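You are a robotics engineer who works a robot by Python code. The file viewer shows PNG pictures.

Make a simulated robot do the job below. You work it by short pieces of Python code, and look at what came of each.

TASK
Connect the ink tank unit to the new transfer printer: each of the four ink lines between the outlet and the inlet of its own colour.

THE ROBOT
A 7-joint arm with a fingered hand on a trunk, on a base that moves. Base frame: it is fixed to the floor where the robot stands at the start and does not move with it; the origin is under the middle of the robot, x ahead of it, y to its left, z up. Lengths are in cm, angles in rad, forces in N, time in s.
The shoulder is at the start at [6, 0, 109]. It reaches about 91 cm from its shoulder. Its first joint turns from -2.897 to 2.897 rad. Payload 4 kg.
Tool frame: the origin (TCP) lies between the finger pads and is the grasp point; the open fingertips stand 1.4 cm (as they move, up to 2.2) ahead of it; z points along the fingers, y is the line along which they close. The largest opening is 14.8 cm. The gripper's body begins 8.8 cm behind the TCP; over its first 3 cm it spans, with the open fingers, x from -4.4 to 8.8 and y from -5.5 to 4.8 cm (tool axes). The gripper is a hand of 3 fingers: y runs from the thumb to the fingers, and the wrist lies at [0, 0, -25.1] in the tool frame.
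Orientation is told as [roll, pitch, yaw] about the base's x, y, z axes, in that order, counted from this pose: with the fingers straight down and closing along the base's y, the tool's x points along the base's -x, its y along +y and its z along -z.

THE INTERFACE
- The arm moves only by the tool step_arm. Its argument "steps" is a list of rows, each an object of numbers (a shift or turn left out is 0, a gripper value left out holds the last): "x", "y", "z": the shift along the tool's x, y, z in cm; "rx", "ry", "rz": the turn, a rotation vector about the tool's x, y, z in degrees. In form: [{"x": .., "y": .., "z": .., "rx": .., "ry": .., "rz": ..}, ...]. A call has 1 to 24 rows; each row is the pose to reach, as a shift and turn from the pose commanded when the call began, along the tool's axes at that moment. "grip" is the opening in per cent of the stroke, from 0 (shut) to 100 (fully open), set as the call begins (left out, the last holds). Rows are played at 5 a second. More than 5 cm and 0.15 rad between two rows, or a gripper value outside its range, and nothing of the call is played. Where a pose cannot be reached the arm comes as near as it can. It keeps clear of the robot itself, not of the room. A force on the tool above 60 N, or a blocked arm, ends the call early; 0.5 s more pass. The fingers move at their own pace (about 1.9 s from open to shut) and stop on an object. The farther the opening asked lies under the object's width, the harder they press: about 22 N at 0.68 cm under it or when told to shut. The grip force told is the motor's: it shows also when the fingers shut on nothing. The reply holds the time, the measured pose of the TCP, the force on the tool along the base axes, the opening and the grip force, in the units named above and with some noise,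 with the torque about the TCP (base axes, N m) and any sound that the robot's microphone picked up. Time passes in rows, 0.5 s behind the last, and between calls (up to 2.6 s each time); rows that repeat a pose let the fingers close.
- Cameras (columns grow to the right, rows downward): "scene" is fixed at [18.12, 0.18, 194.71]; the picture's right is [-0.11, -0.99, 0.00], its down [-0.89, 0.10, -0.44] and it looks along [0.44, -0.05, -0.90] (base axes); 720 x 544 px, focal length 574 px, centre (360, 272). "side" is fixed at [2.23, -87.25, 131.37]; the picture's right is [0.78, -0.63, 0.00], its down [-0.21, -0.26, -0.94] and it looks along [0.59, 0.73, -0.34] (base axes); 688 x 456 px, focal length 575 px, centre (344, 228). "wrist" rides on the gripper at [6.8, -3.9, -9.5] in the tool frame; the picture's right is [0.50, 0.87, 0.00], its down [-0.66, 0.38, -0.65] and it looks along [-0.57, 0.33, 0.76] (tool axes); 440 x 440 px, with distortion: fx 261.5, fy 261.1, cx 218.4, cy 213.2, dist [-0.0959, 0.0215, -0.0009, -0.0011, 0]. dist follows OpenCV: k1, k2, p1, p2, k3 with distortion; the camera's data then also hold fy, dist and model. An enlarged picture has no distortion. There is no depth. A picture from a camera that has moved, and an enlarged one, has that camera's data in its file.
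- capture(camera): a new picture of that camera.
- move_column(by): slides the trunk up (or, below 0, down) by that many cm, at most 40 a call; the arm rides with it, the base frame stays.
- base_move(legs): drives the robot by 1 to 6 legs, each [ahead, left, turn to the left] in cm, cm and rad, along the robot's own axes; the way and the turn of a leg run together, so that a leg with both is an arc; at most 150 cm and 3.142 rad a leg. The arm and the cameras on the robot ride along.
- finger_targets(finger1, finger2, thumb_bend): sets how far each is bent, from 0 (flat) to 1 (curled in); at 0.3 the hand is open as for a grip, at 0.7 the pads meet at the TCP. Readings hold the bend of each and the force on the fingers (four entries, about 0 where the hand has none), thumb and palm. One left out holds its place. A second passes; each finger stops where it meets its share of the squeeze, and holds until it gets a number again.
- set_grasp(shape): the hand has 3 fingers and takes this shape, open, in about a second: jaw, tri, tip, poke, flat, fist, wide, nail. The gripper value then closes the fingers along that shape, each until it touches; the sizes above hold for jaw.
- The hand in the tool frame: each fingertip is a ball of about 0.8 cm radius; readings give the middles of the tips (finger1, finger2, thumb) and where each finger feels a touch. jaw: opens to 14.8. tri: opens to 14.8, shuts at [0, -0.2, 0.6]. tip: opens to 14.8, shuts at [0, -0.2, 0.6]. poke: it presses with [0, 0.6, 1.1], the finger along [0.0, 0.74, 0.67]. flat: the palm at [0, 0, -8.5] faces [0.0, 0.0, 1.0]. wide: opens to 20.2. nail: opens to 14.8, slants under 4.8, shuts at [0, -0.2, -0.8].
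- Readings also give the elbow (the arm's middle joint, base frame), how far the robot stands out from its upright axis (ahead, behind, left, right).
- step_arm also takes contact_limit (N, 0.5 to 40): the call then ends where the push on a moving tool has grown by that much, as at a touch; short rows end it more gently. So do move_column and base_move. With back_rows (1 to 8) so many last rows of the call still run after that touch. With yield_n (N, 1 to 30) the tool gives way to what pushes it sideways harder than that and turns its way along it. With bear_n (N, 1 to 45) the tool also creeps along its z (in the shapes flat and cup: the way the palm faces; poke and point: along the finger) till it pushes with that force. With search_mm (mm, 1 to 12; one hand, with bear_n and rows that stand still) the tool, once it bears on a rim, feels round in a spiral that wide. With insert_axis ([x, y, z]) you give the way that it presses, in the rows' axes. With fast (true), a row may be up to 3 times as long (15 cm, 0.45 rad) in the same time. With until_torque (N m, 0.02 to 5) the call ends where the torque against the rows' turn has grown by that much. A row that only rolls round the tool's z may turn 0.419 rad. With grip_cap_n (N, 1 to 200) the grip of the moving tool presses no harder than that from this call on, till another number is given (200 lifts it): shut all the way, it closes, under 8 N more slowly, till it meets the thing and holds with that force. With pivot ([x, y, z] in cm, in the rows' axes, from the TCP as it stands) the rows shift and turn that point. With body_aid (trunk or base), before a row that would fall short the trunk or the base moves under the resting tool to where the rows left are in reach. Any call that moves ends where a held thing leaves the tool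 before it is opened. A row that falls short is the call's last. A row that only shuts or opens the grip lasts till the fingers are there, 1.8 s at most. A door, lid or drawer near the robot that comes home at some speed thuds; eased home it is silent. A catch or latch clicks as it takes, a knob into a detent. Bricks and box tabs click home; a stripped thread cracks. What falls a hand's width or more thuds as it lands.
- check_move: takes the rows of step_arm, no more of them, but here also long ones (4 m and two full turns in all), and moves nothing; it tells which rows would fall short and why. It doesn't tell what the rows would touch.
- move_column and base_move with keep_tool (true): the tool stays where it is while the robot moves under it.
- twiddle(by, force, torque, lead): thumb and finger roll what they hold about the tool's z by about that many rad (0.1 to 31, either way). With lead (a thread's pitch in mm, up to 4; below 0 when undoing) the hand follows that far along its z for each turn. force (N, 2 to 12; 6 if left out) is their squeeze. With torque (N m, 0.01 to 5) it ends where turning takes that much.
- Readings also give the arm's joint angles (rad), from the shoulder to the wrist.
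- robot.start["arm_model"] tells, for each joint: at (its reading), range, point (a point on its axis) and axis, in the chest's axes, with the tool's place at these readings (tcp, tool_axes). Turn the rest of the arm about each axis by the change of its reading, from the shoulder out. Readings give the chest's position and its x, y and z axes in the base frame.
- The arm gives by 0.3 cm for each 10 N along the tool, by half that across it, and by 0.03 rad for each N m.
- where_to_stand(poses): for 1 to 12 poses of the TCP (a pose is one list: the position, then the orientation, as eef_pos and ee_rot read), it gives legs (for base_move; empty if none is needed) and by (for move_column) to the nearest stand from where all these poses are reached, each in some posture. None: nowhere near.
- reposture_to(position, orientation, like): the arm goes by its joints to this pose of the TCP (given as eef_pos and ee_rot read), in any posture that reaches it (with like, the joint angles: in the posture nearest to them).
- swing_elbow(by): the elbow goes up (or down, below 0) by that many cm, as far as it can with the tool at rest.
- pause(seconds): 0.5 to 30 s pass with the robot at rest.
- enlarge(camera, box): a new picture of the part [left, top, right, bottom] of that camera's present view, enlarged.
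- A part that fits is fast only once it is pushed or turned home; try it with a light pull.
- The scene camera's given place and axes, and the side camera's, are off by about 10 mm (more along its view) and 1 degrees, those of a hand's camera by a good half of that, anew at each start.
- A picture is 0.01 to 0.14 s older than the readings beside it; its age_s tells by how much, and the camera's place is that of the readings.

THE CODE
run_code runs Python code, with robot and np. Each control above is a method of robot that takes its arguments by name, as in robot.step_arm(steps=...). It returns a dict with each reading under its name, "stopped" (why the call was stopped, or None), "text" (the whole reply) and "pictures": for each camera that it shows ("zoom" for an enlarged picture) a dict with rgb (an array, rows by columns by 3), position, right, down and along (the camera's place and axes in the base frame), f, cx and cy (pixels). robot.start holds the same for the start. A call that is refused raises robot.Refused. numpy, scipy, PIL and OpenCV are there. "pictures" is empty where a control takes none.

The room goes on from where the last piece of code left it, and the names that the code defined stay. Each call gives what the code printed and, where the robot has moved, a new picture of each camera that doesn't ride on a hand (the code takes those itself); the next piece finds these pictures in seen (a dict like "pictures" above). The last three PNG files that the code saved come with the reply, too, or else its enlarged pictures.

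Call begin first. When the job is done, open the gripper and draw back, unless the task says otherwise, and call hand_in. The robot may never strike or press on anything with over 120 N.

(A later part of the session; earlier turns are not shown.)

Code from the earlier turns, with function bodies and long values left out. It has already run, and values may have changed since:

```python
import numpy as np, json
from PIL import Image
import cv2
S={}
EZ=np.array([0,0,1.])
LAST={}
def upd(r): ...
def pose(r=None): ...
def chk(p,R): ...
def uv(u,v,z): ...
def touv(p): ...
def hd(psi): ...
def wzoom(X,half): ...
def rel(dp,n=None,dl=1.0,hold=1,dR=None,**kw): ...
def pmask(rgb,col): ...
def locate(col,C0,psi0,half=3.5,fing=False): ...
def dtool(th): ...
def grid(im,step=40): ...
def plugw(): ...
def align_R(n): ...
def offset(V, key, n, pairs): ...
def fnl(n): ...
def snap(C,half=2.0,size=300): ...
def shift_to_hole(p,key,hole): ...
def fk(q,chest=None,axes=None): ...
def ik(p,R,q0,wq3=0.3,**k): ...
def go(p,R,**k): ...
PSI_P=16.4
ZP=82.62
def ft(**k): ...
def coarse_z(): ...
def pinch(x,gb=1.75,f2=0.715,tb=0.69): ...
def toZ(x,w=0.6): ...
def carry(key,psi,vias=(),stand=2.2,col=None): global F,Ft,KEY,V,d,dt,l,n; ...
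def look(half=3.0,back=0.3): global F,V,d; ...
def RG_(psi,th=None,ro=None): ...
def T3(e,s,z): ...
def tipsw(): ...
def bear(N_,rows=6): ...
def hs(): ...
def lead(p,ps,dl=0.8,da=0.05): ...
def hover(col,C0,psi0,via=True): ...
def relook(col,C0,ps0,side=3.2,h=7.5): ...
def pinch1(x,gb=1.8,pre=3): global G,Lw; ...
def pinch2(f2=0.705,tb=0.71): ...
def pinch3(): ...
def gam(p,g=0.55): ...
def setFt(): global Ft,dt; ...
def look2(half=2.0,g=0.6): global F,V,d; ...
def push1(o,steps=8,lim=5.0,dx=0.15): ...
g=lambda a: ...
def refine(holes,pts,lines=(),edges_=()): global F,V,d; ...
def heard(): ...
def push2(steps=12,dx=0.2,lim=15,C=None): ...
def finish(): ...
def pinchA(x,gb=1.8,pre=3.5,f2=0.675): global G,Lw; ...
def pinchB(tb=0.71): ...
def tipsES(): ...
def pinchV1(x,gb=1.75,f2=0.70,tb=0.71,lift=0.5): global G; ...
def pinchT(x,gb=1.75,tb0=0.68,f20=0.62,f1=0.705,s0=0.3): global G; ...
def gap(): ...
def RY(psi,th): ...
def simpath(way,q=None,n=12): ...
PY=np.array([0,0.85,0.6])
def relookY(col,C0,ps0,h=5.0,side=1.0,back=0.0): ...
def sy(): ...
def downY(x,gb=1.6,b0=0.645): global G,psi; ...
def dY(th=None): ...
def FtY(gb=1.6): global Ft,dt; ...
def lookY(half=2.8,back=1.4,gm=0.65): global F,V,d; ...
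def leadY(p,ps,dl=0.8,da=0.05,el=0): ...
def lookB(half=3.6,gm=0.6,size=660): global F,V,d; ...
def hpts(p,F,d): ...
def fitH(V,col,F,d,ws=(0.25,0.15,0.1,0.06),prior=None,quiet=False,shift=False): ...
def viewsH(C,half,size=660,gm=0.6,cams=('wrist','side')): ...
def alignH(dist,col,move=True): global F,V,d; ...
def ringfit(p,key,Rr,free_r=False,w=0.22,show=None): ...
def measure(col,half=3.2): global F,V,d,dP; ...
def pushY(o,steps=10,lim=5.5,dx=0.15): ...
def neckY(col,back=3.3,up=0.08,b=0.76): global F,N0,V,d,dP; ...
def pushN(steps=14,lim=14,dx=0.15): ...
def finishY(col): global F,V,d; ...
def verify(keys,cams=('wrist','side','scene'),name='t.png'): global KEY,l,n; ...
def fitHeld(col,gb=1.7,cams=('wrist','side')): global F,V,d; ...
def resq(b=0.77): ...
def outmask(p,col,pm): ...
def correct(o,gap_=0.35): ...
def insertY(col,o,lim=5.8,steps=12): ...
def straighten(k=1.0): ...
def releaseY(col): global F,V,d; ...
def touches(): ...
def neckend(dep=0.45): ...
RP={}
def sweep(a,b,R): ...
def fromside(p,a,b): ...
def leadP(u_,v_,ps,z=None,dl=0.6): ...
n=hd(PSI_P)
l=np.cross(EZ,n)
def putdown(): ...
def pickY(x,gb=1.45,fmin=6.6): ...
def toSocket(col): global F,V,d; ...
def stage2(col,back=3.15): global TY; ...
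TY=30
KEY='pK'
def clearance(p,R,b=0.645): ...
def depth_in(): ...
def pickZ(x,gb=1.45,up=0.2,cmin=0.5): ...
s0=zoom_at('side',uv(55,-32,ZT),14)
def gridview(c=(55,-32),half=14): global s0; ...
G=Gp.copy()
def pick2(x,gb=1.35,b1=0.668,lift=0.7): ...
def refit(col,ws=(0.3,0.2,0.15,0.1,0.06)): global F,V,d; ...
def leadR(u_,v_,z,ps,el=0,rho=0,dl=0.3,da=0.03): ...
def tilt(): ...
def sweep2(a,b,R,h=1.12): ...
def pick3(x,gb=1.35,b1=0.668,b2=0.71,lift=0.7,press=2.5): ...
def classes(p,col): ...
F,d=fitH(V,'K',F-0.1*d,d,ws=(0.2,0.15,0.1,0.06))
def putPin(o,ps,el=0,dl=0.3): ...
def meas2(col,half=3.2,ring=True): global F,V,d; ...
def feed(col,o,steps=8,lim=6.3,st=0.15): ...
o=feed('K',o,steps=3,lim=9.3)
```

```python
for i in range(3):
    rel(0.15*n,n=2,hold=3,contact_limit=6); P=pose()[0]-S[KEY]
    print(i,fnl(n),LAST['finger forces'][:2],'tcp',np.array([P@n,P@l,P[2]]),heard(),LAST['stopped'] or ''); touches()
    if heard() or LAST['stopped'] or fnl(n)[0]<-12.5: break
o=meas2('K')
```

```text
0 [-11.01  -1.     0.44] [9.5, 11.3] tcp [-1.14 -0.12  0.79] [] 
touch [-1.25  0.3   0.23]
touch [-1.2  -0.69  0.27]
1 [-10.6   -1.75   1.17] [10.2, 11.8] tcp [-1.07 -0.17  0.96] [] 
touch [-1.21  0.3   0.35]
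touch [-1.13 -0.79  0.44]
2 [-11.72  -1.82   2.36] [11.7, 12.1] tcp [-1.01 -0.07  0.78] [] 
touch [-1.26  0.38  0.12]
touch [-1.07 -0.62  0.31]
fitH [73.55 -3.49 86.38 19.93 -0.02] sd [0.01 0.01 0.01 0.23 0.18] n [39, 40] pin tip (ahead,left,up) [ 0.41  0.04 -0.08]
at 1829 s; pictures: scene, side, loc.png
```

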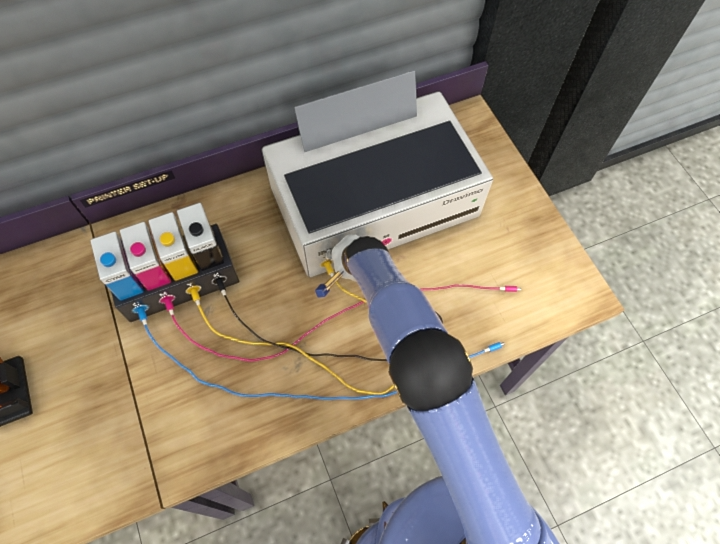

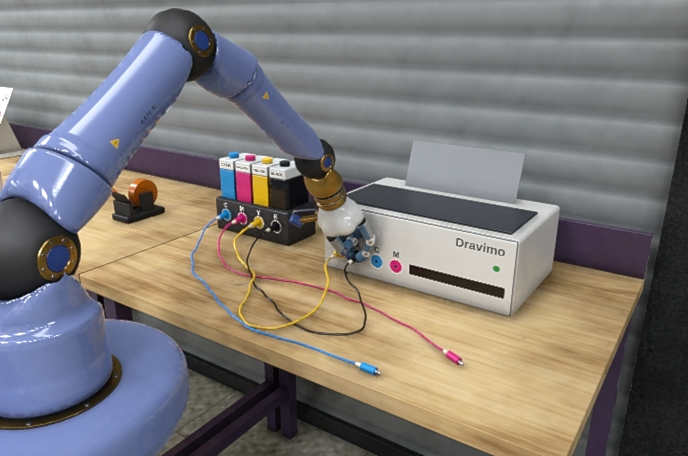

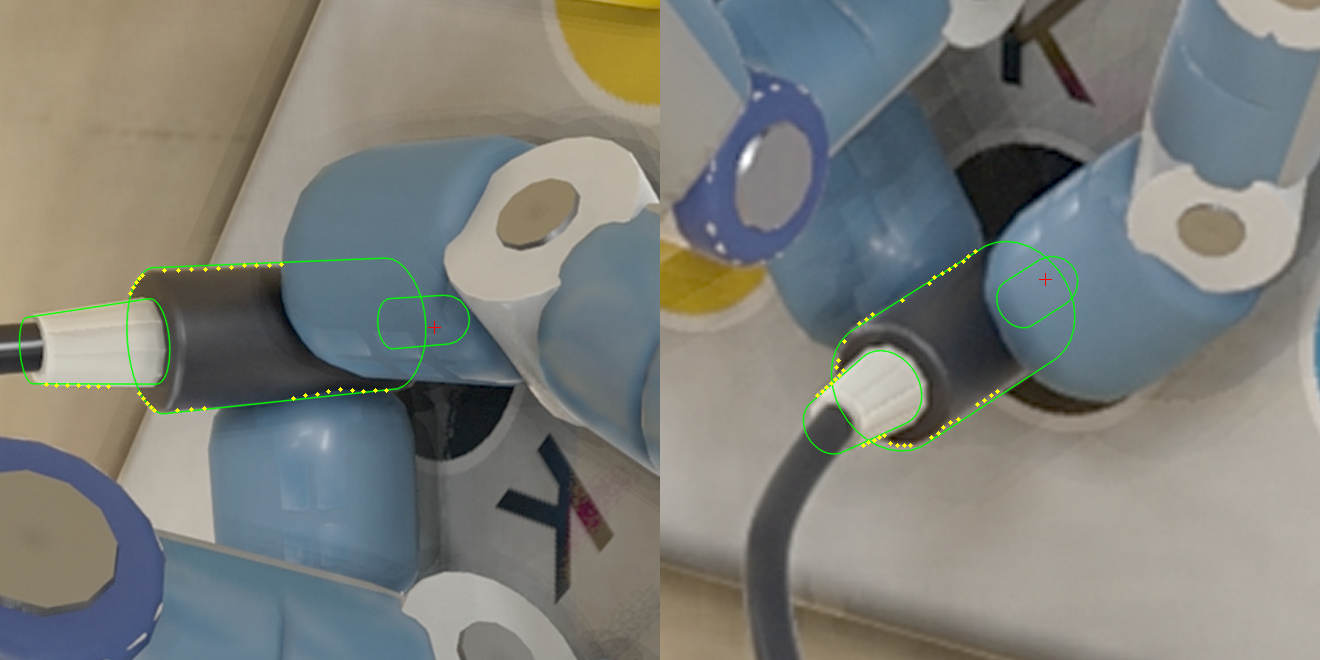

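```python
rel(-0.3*n,n=3,hold=1); print(fnl(n))
releaseY('K')
```

```text
[-7.59 -2.04  0.3 ]
[-1.29 -2.03  0.05]
pos [72.3 -3.8 87.3] F [-3.03, -3.33, -0.41] b [0.65, 0.66, 1.0] ff [8.7, 0.0, 0.1] tips [[1.94, 0.18, 0.39], [-1.7, 0.64, 0.23]] touch [[3.38, 1.91, -0.49], None] gap 3.67 h [5.09, 5.42]  
pos [71.99 -3.83 87.38] F [-0.06, -0.11, 0.15] b [0.66, 0.66, 0.99] ff [0.0, 0.0, 0.1] tips [[1.4, 0.68, 0.6], [-1.38, 0.7, 0.52]] touch [None, None] gap 2.78 h [5.21, 5.28]  
ring pK [0.07 0.04 0.  ] 28
ring pK [ 0. -0.  0.] 36
fitH [73.54 -3.45 86.51 19.68  3.69] sd [0.01 0.01 0.01 0.23 0.23] n [34, 36] pin tip (ahead,left,up) [0.4  0.07 0.11]
at 1837 s; pictures: scene, side, loc.png
```

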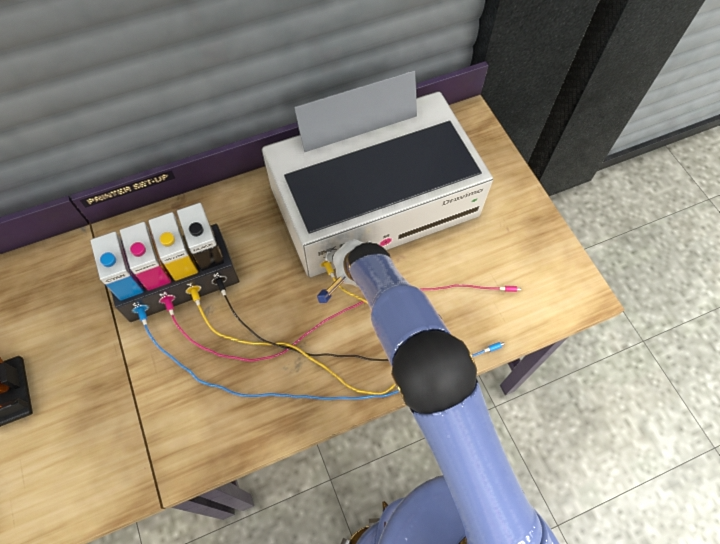

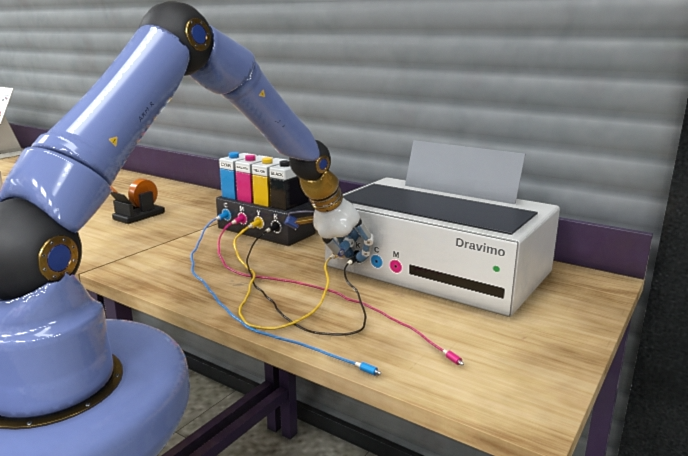

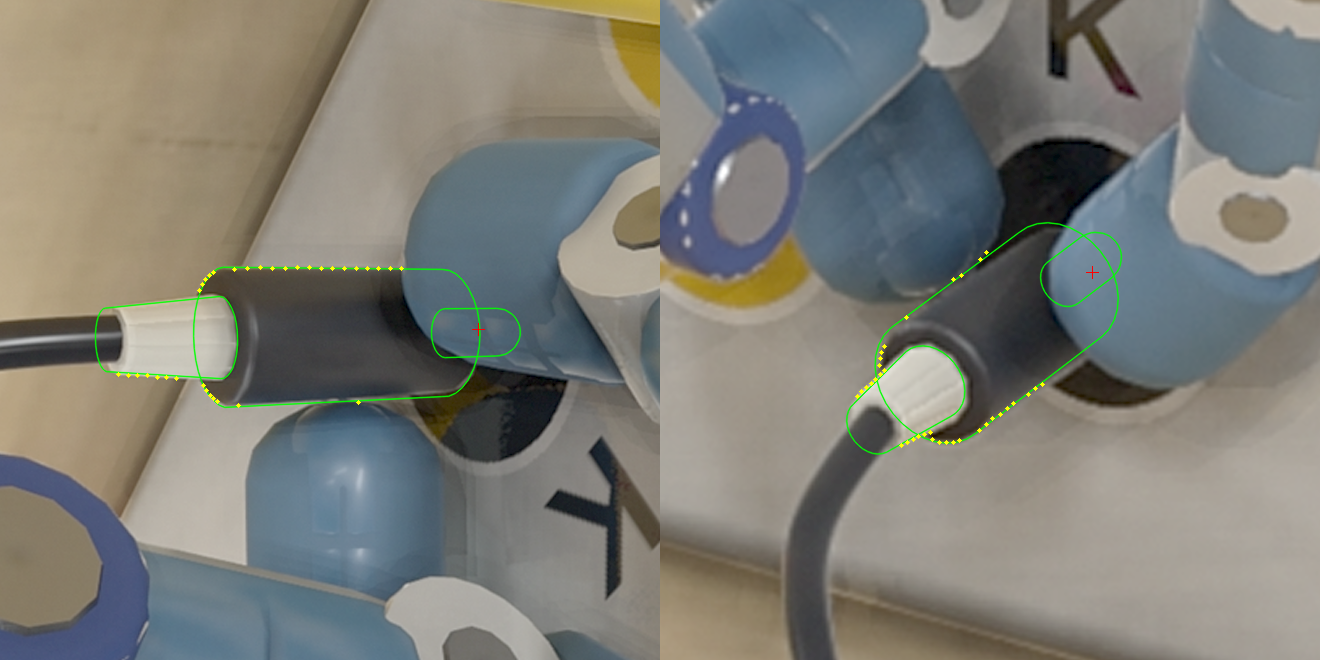

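```python
ok=stage2('K'); print(ok)
```

```text
ring pK [0.07 0.04 0.  ] 31
ring pK [-0.01 -0.    0.  ] 33
fitH [73.59 -3.5  86.36 18.62  0.95] sd [0.01 0.01 0.01 0.3  0.26] n [30, 33] pin tip (ahead,left,up) [ 0.45 -0.   -0.08]
err [ 0.04  0.09 -0.07]
pos [70.24 -4.58 86.8 ] F [-0.22, 0.07, -0.09] b [0.65, 0.65, 0.99] ff [0.0, 0.1, 0.0] tips [[1.5, 0.88, 0.42], [-1.53, 0.81, 0.54]] touch [None, None] gap 3.03 h [4.82, 4.68]  
off axis [0.16 0.15]
pos [70.31 -4.56 86.82] F [2.63, 0.25, 0.36] b [0.69, 0.71, 1.0] ff [6.9, 8.5, 0.0] tips [[1.12, 0.47, 0.26], [-0.91, 0.32, 0.25]] touch [[0.63, 0.48, 0.52], [-0.49, 0.58, 0.87]] gap 2.04 h [4.81, 4.76]  
[ 2.59 -0.5   0.36]
touch [-3.3   0.49  0.03]
touch [-3.07 -0.63 -0.25]
[ 0.64 -1.06  0.21]
[-0.88 -1.   -0.63]
touch [-3.21  0.63  0.13]
touch [-3.23 -0.55 -0.24]
0 [-2.1  -0.98  0.16] tips at [-3.41  0.11  0.46] gap 2.06 [0.7, 0.72] [7.9, 9.6] [] 
1 [-3.7  -1.02 -0.62] tips at [-3.43  0.    0.55] gap 2.03 [0.7, 0.72] [8.0, 9.9] [] 
2 [-5.3  -0.76  0.38] tips at [-3.33 -0.01  0.38] gap 2.06 [0.71, 0.72] [8.3, 10.4] [] 
3 [-6.58 -0.55  0.08] tips at [-3.32  0.01  0.41] gap 2.04 [0.71, 0.72] [8.5, 11.0] [] 
4 [-8.04 -0.36  0.28] tips at [-3.45  0.09  0.59] gap 1.96 [0.71, 0.73] [9.1, 11.9] [] 
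5 [-9.05 -0.72  0.44] tips at [-3.25 -0.03  0.41] gap 2.06 [0.71, 0.73] [9.1, 12.3] [] 
6 [-10.42  -0.51   0.86] tips at [-3.25  0.1   0.63] gap 2.10 [0.71, 0.73] [9.4, 12.9] [] 
7 [-11.31  -0.67   0.7 ] tips at [-3.16  0.    0.6 ] gap 2.04 [0.72, 0.73] [9.4, 13.3] [] 
8 [-9.17 -0.59  0.54] tips at [-2.9   0.06  0.52] gap 2.04 [0.72, 0.73] [10.0, 13.2] ['heard: snap'] 
9 [-9.   -1.    0.39] tips at [-2.85  0.2   0.53] gap 2.04 [0.72, 0.73] [9.5, 13.5] [] 
10 [-11.37  -1.15   0.33] tips at [-2.8   0.19  0.52] gap 2.04 [0.72, 0.73] [9.5, 13.8] [] 
touch [-2.68  0.66  0.2 ]
touch [-2.76 -0.48 -0.03]
ring pK [-0.04 -0.02  0.  ] 35
ring pK [-0.01 -0.    0.  ] 28
True
at 1861 s; pictures: scene, side, loc.png, t.png, t2.png
```

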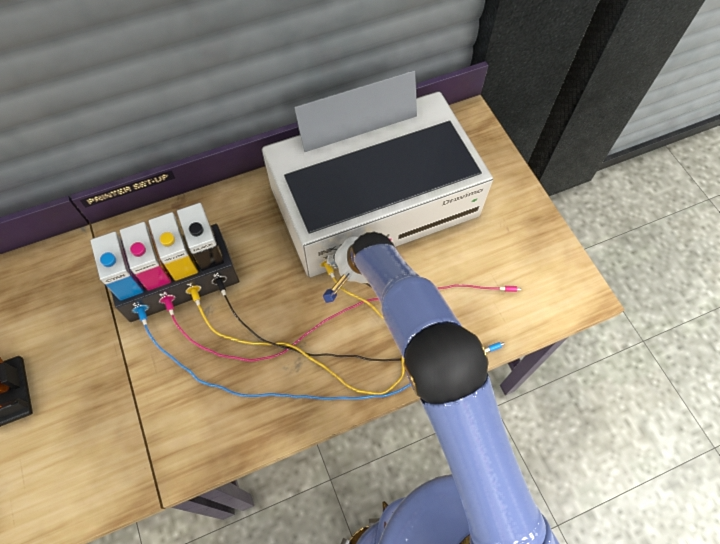

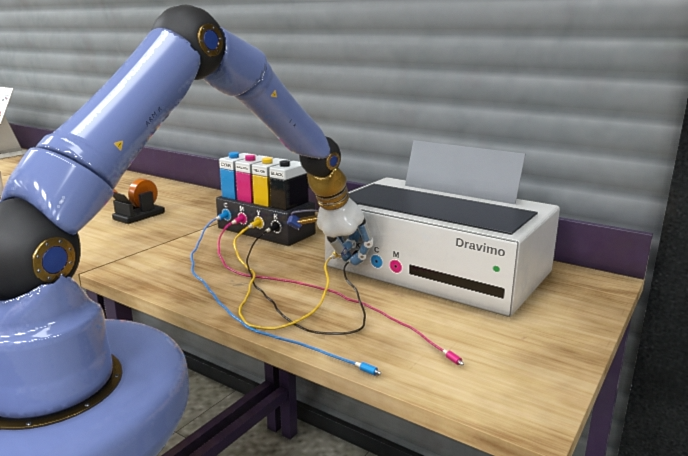

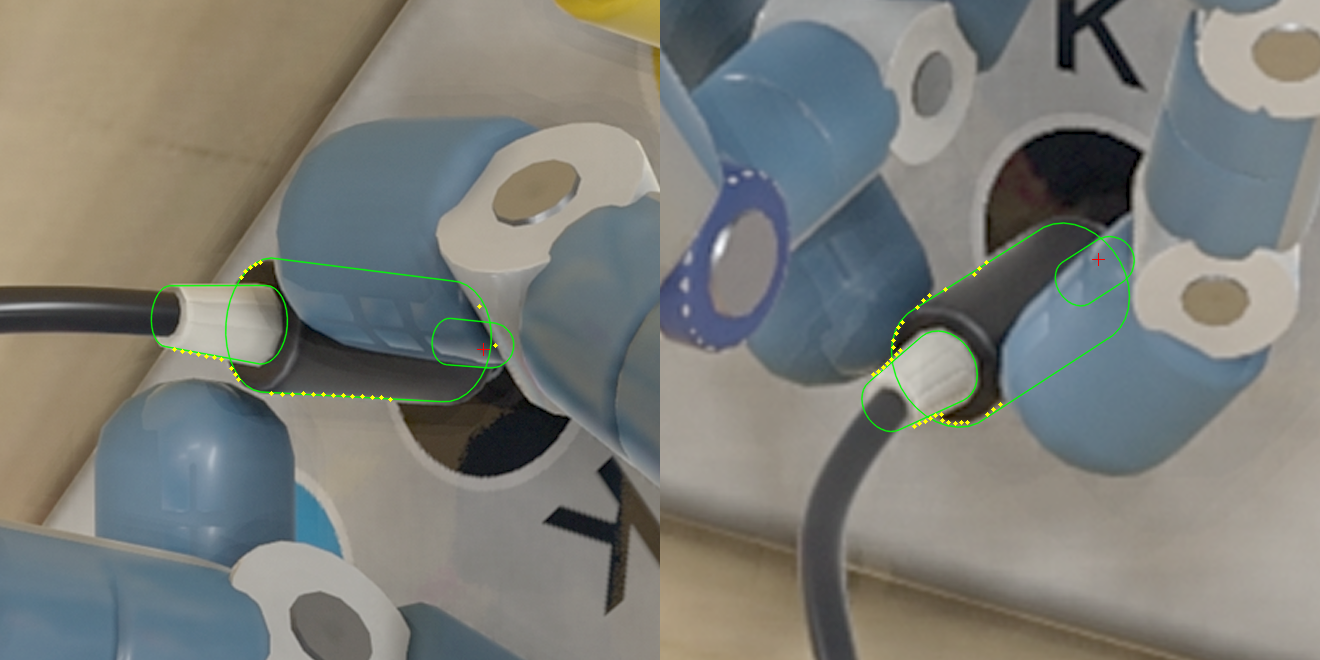

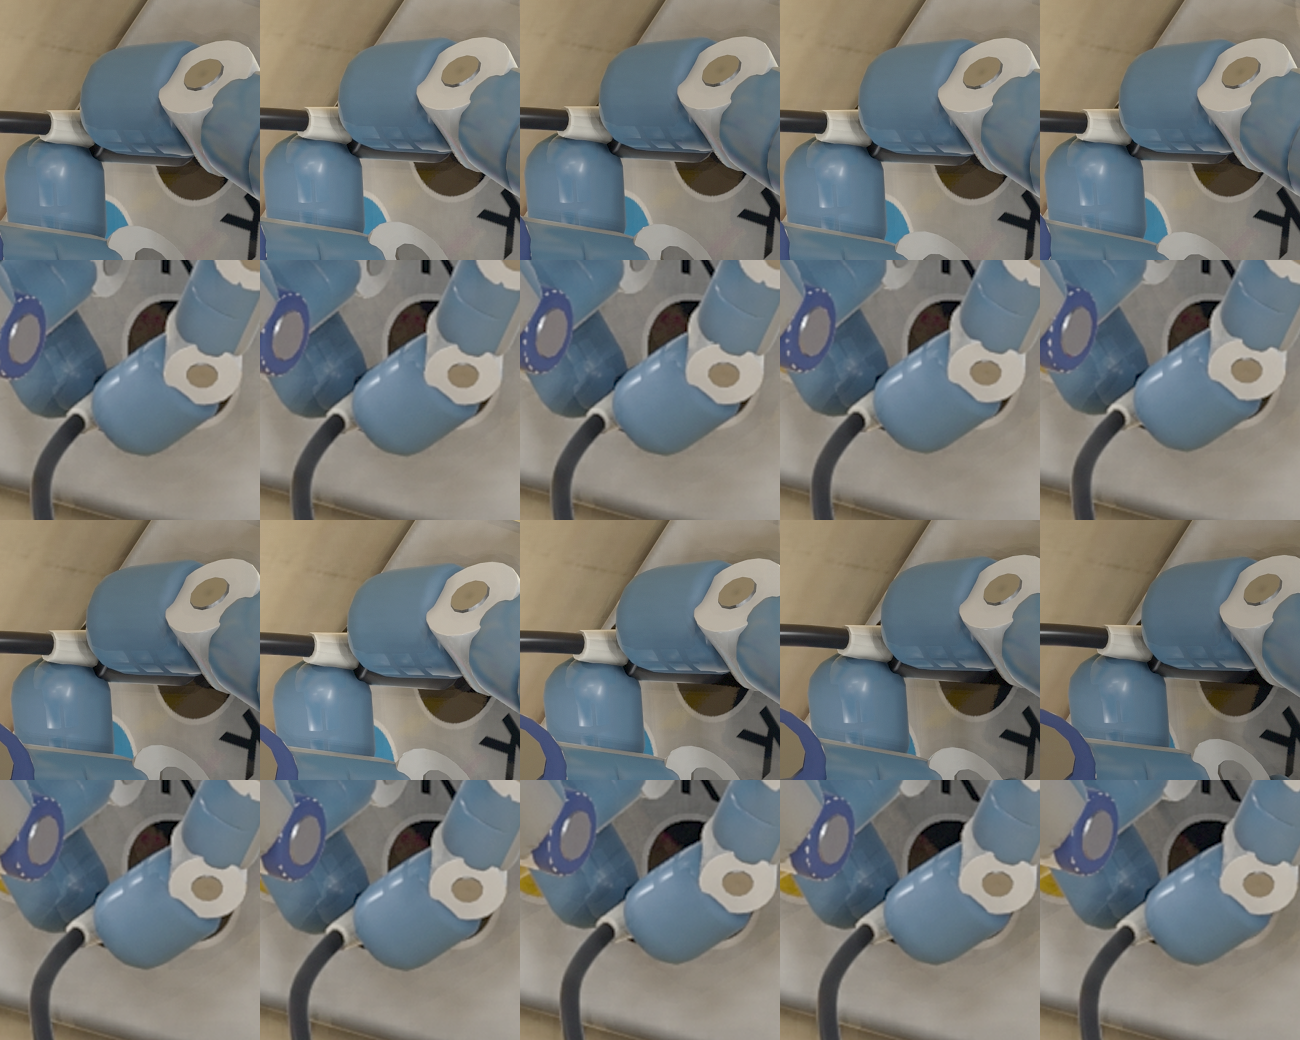

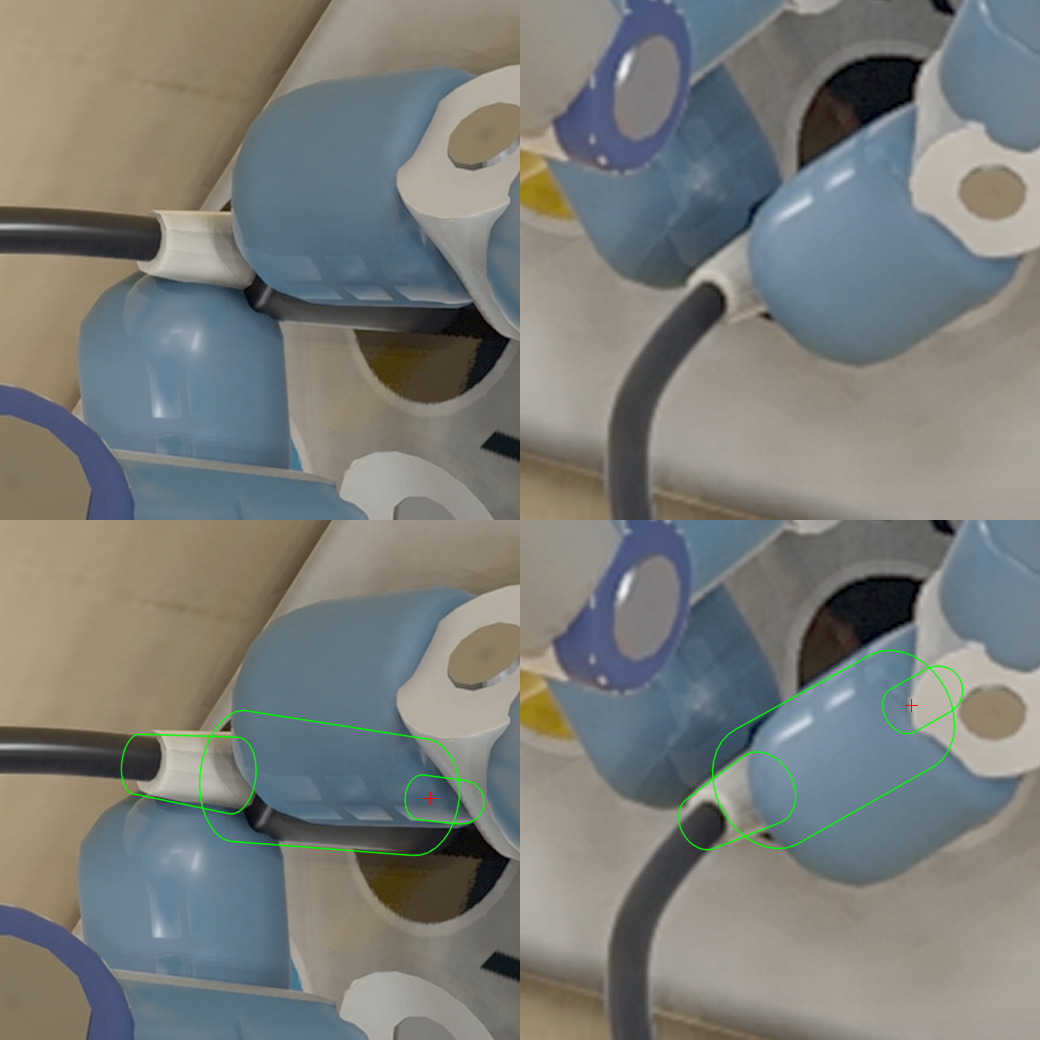

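```python
finishY('K'); gridview((55,-36))
```

```text
-8.9 -8.0 -5.5 -4.7 -2.8 -0.8 0.6 1.4 2.5 [] None
pos [71.02 -4.29 87.04] F [-0.08, -0.03, -0.05] b [0.63, 0.63, 1.0] ff [0.0, 0.1, 0.0] tips [[2.01, 0.98, 0.56], [-1.91, 1.02, 0.51]] touch [None, None] gap 3.92 h [4.98, 5.05]  
pos [70.21 -4.39 89.24] F [0.01, 0.16, 0.13] b [0.63, 0.63, 1.0] ff [0.0, 0.1, 0.0] tips [[1.96, 1.2, 0.45], [-1.93, 1.03, 0.53]] touch [None, None] gap 3.89 h [7.37, 7.23]  
ring pK [-0.05 -0.05  0.  ] 39
ring pK [-0. -0.  0.] 56
fitH [74.   -3.38 86.43 16.41  0.79] sd [0.01 0.01 0.01 0.27 0.31] n [39, 37] pin tip (ahead,left,up) [ 0.87 -0.04 -0.02]
pos [68.89 -4.74 93.28] F [0.1, 0.6, 0.0] b [0.63, 0.63, 1.0] ff [0.0, 0.1, 0.0] tips [[1.96, 1.2, 0.45], [-1.93, 1.03, 0.53]] touch [None, None] gap 3.89 h [11.41, 11.27]
at 1876 s; pictures: scene, side, loc.png, t.png
```

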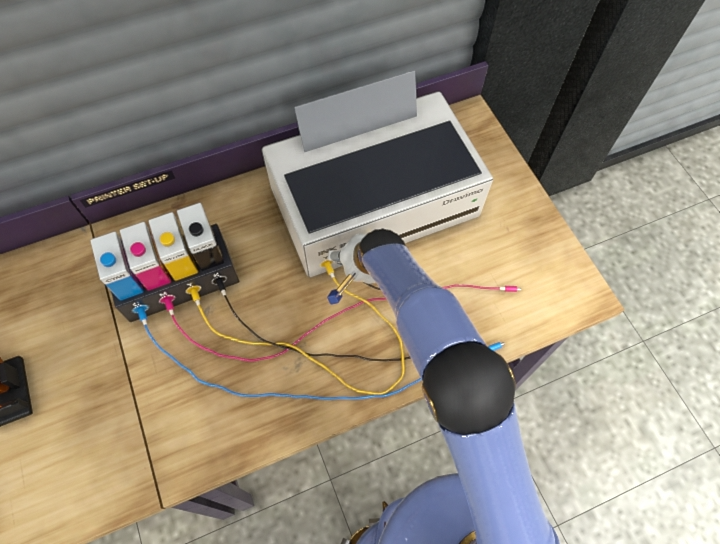

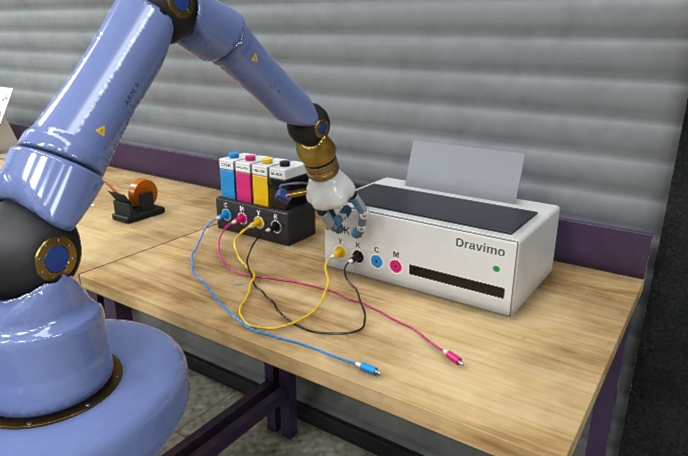

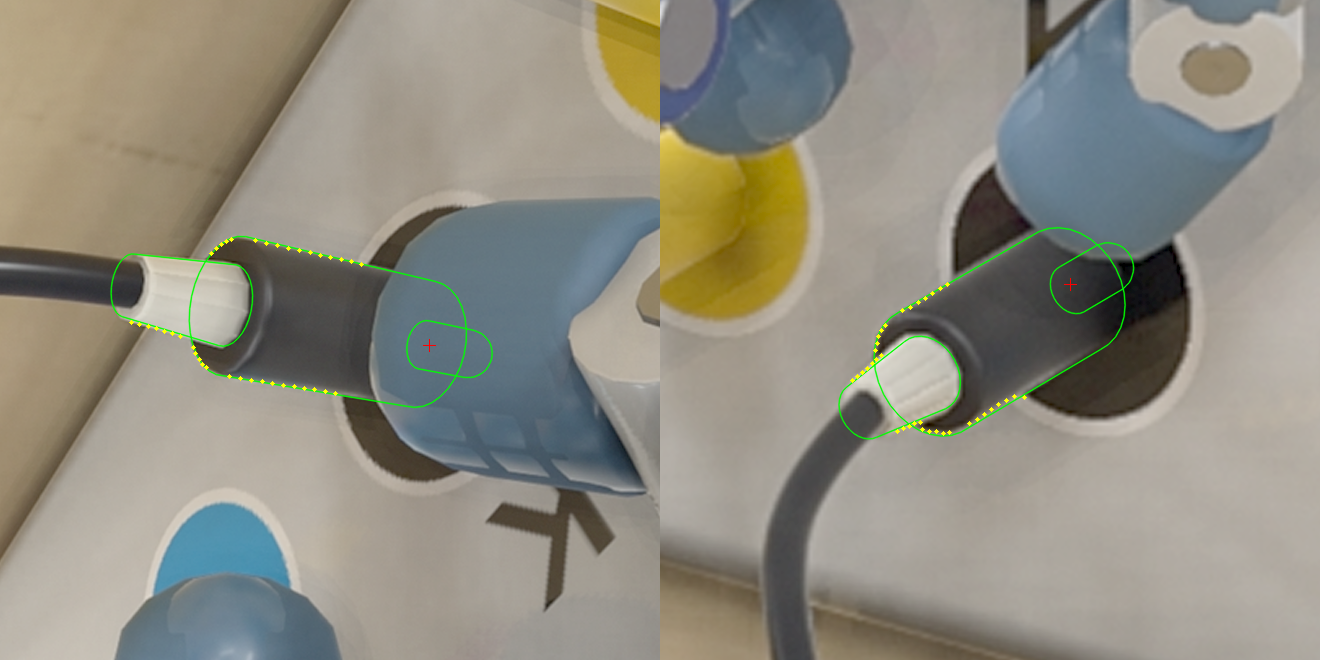

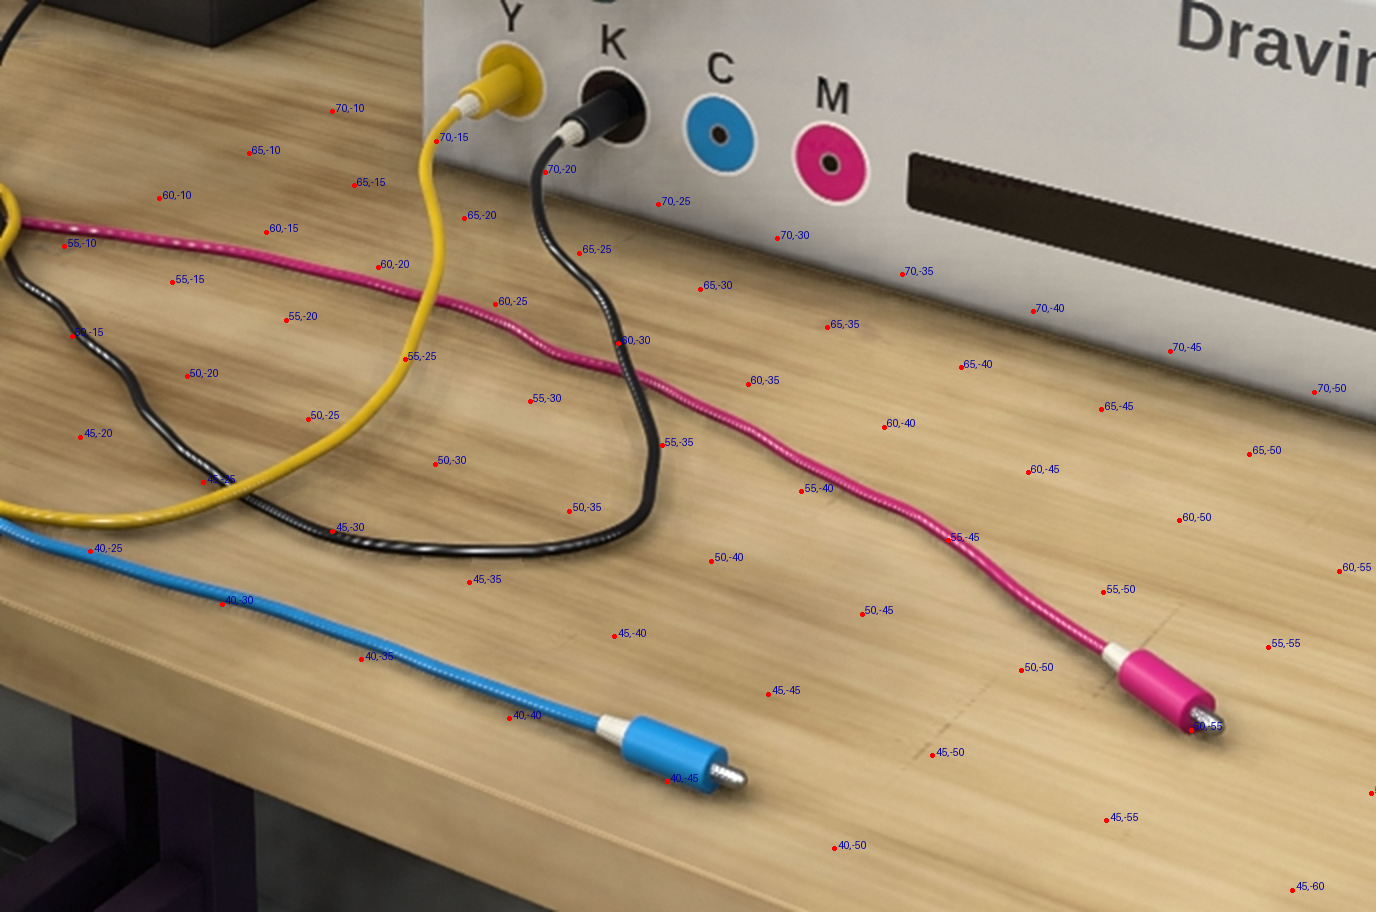

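```python
KEY='pC'
C0,ps0=fromside(s0,(718/2,770/2),(634/2,740/2)); print(RP['C'])
R=RY(ps0,TY); p=C0+8*EZ-R@PY
```

```text
[ 40.58 -44.89  82.62] -71.6
(array([ 52.22, -31.77,  82.62]), np.float64(-76.75421012316862))
(p, R)
at 1876 s; pictures: none, as the robot has not moved
```

```python
C0,ps0=RP['C']
R1=RY(-20,TY); p1=uv(54,-38,ZP+11)-R1@PY
R2=RY(ps0,TY); p2=C0+8*EZ-R2@PY
simpath([(p1,R1),(p2,R2),(p2-8*EZ,R2)])
print(chk(p1,R1))
go(p1,R1,dl=1.5,da=0.08,contact_limit=5); print(LAST['joint angles'],LAST['elbow'] if 'elbow' in LAST else '')
print(chk(p2,R2))
```

```text
[-0.11  0.38 -0.    2.1  -0.9   0.29  1.28] 0.0
[-0.08  0.44 -0.    2.13 -0.89  0.69  2.15] 0.0
[-0.08  0.65 -0.    2.13 -1.13  0.58  2.45] 0.0
every row is in reach
fingertips at the last pose, as now bent (base frame): [[63.0, -20.2, 93.9], [61.7, -23.8, 93.7], [61.8, -21.8, 98.6]]
[-0.675, 0.457, -0.661, 2.108, 0.239, 0.19, 0.258] [26.15, -12.21, 137.89]
every row is in reach
fingertips at the last pose, as now bent (base frame): [[54.1, -31.6, 91.0], [50.4, -32.5, 90.9], [52.1, -31.4, 95.7]]
at 1884 s; pictures: scene, side
```

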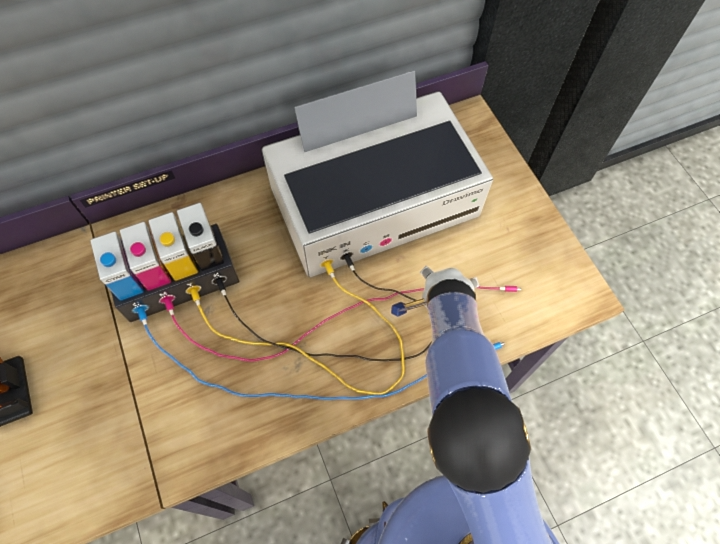

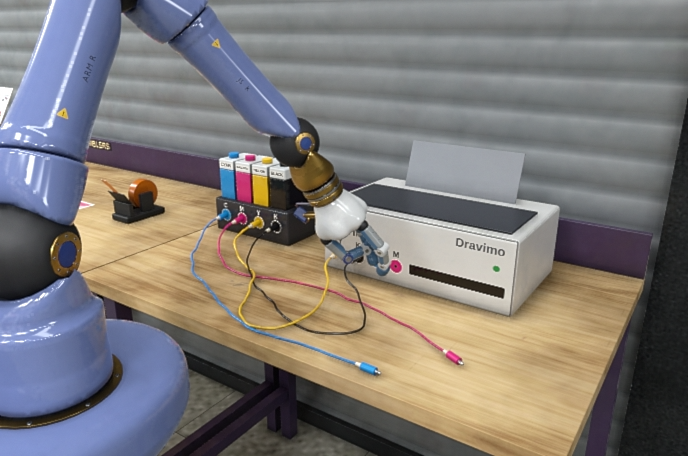

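```python
R15=RY(-50,TY); p15=uv(47,-42,ZP+9)-R15@PY
go(p15,R15,dl=1.5,da=0.08,contact_limit=5); print(LAST['joint angles'],LAST['elbow'])
if LAST['elbow'][2]>120:
    go(p2,R2,dl=1.5,da=0.08,contact_limit=5); print(LAST['joint angles'],LAST['elbow'])
    ft(finger1=0.645,finger2=0.645)
    x=relookY('C',C0,ps0,h=5.0,side=1.3,back=0.3); print(LAST['joint angles'],LAST['elbow'])
```

```text
[-0.984, 0.658, -1.047, 2.164, 0.384, 0.325, 0.654] [26.33, -5.22, 134.51]
[-0.997, 0.831, -1.171, 2.142, 0.492, 0.522, 0.953] [28.38, -1.8, 130.51]
Traceback (most recent call last):
  File "code240", line 6, in <module>
    x=relookY('C',C0,ps0,h=5.0,side=1.3,back=0.3); print(LAST['joint angles'],LAST['elbow'])
  File "code108", line 12, in relookY
    x=toZ(locate(col,C0,ps0,half=2.6)); print('front at',touv(x[:3])); return x
          ~~~~~~^^^^^^^^^^^^^^^^^^^^^
  File "code21", line 29, in locate
    v=wzoom(C0,half); F,psi,s=coarse(v,col,C0,psi0)
                              ~~~~~~^^^^^^^^^^^^^^^
  File "code21", line 19, in coarse
    i=min(cand,key=lambda i:np.linalg.norm(cen[i]-c0)); vs,us=np.nonzero(lab==i)
ValueError: min() iterable argument is empty
at 1894 s; pictures: scene, side, w.png
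```

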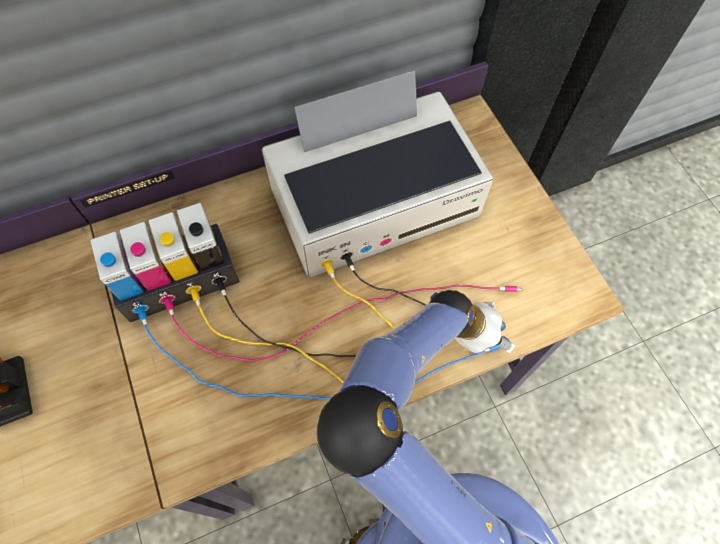

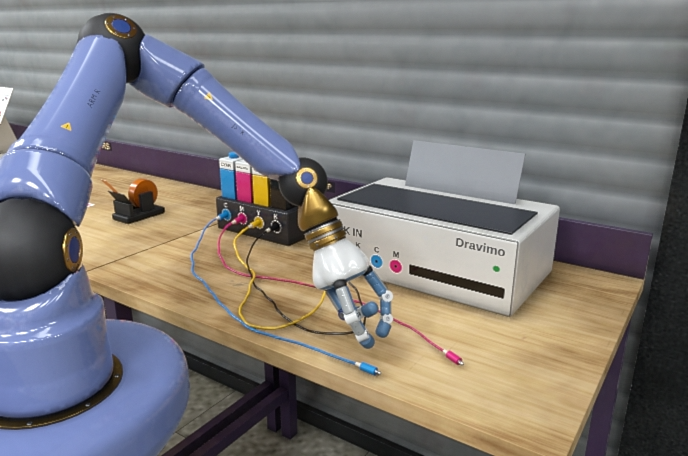

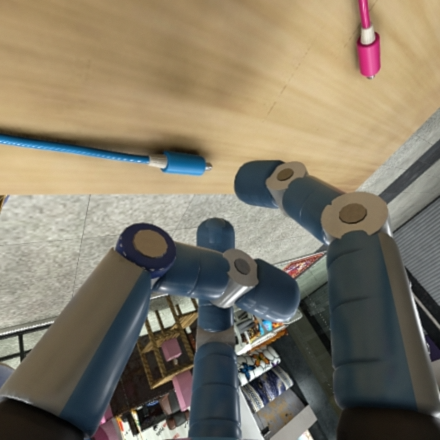

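```python
v=wzoom(C0,2.6); Image.fromarray(v['rgb']).save('t.png')
hs=cv2.cvtColor(v['rgb'],cv2.COLOR_RGB2HSV)
for y in range(120,300,15): print(y,v['rgb'][y,170],hs[y,170])
```

```text
120 [96 78 50] [ 18 122  96]
135 [59 43 23] [ 17 156  59]
150 [23 13  3] [ 15 222  23]
165 [23 58 69] [ 97 170  69]
180 [26 63 77] [ 98 169  77]
195 [ 18  72 100] [100 209 100]
210 [  8  76 114] [101 237 114]
225 [ 19  97 145] [101 222 145]
240 [ 72 137 188] [103 157 188]
255 [113 172 222] [104 125 222]
270 [ 79 156 216] [103 162 216]
285 [184 163 126] [ 19  80 184]
at 1894 s; pictures: t.png
```

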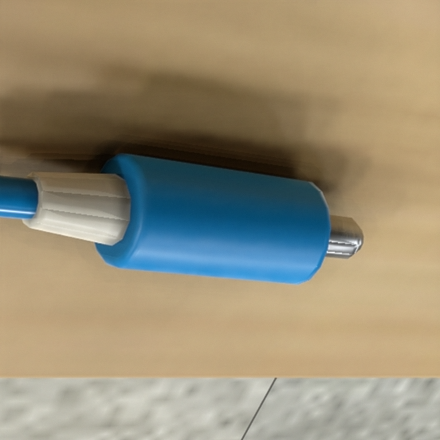

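```python
_pm0=pmask
def pmask(rgb,col):
    m=_pm0(rgb,col)
    if col=='C':
        hsv=cv2.cvtColor(cv2.GaussianBlur(rgb,(0,0),1),cv2.COLOR_RGB2HSV).astype(int); h,s,v=hsv[...,0],hsv[...,1],hsv[...,2]
        m=m|((h>=92)&(h<=108)&(((s>150)&(v>45))|((s>100)&(v>185))))
    if col=='M':
        hsv=cv2.cvtColor(cv2.GaussianBlur(rgb,(0,0),1),cv2.COLOR_RGB2HSV).astype(int); h,s,v=hsv[...,0],hsv[...,1],hsv[...,2]
        m=m|((h>=155)&(s>70)&(v>35))
    return m
x=toZ(locate('C',C0,ps0,half=2.6)); print(touv(x[:3]),x[3])
```

```text
plug C [ 52.57 -32.73  82.67 -75.14   0.  ] iou 0.8 sd [0.02 0.03 0.03 0.31 0.  ]
[ 41.64 -45.85  82.62] -75.14336502743464
at 1894 s; pictures: loc.png
```

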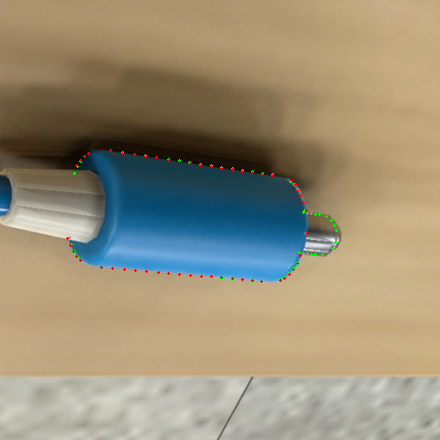

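```python
def pick4(x,gb=1.12,b1=0.664,lift=0.8):
    R=RY(x[3],TY); c=clearance(x[:3]-gb*hd(x[3])-R@PY,R); print('clear',c)
    if c<0.9: raise RuntimeError('too near')
    ims=downY(x,gb=gb)[1:]
    rel([0,0,0.25],n=2,hold=2)
    ft(finger1=b1,finger2=b1); upd(robot.pause(seconds=0.5)); sy()
    rel([0,0,-0.55],n=14,contact_limit=1.2); upd(robot.pause(seconds=0.5)); sy(); ims.append(snap(G,3,330))
    ft(finger1=0.77,finger2=0.77); upd(robot.pause(seconds=0.5)); sy(); ims.append(snap(G,3,330))
    rel([0,0,lift],n=3,hold=3); sy(); ims.append(snap(G+0.4*EZ,3,330))
    Image.fromarray(g(np.hstack(ims))).save('t.png')
pick4(x); fitHeld('C',1.2); depth_in(); print(LAST['elbow'])
```

```text
clear 19.7
pos [ 51.85 -30.57  83.93] F [-0.03, -0.1, 0.01] b [0.64, 0.64, 1.0] ff [0.0, 0.0, 0.0] tips [[1.65, 1.03, 0.48], [-1.75, 1.02, 0.59]] touch [None, None] gap 3.40 h [2.07, 1.97]  
pos [ 52.03 -30.56  82.99] F [0.2, 0.7, 2.9] b [0.64, 0.64, 1.0] ff [2.5, 0.0, 0.1] tips [[1.56, 1.08, 0.54], [-1.75, 1.02, 0.59]] touch [[1.75, 0.54, 1.52], None] gap 3.31 h [1.1, 1.03] STOP stopped in row 19: the force on the tool changed by as much  
pos [ 51.79 -30.59  83.18] F [0.01, -0.06, 0.14] b [0.66, 0.66, 1.0] ff [0.4, 0.1, 0.1] tips [[1.33, 0.75, 0.57], [-1.32, 0.8, 0.5]] touch [None, None] gap 2.65 h [1.1, 1.19]  
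pos [ 51.79 -30.59  83.16] F [0.04, -0.46, 1.98] b [0.66, 0.66, 1.0] ff [2.5, 0.1, 0.0] tips [[1.4, 0.64, 0.59], [-1.45, 0.83, 0.61]] touch [[1.51, 0.33, 1.46], None] gap 2.86 h [1.01, 1.09]  
pos [ 51.79 -30.62  83.21] F [-0.76, -1.77, 3.28] b [0.68, 0.71, 1.0] ff [9.0, 8.4, 0.1] tips [[1.2, 0.42, 0.34], [-0.98, 0.14, 0.24]] touch [[0.72, 0.3, 0.53], [-0.53, 0.2, 0.67]] gap 2.20 h [1.16, 1.11]  
pos [ 51.92 -30.52  84.07] F [0.15, -0.22, -0.27] b [0.69, 0.71, 1.0] ff [7.6, 7.3, 0.1] tips [[1.17, 0.33, 0.46], [-0.83, 0.29, 0.21]] touch [[0.7, 0.22, 0.51], [-0.42, 0.12, 0.76]] gap 2.02 h [1.87, 2.07]  
fitH [ 52.45 -32.24  83.32 -74.75   3.04] sd [0.01 0.01 0.01 0.26 0.23] n [43, 19] pin tip (ahead,left,up) [-28.87 -18.04  -3.09]
Ft [0.08 1.18 1.55] [0.01 0.89 0.46]
pinch 1.33 behind the front, axis 0.68 under the tips tilt 27.3 yaw 0.4
[31.25, -1.82, 127.53]
at 1912 s; pictures: scene, side, t.png, loc.png
```

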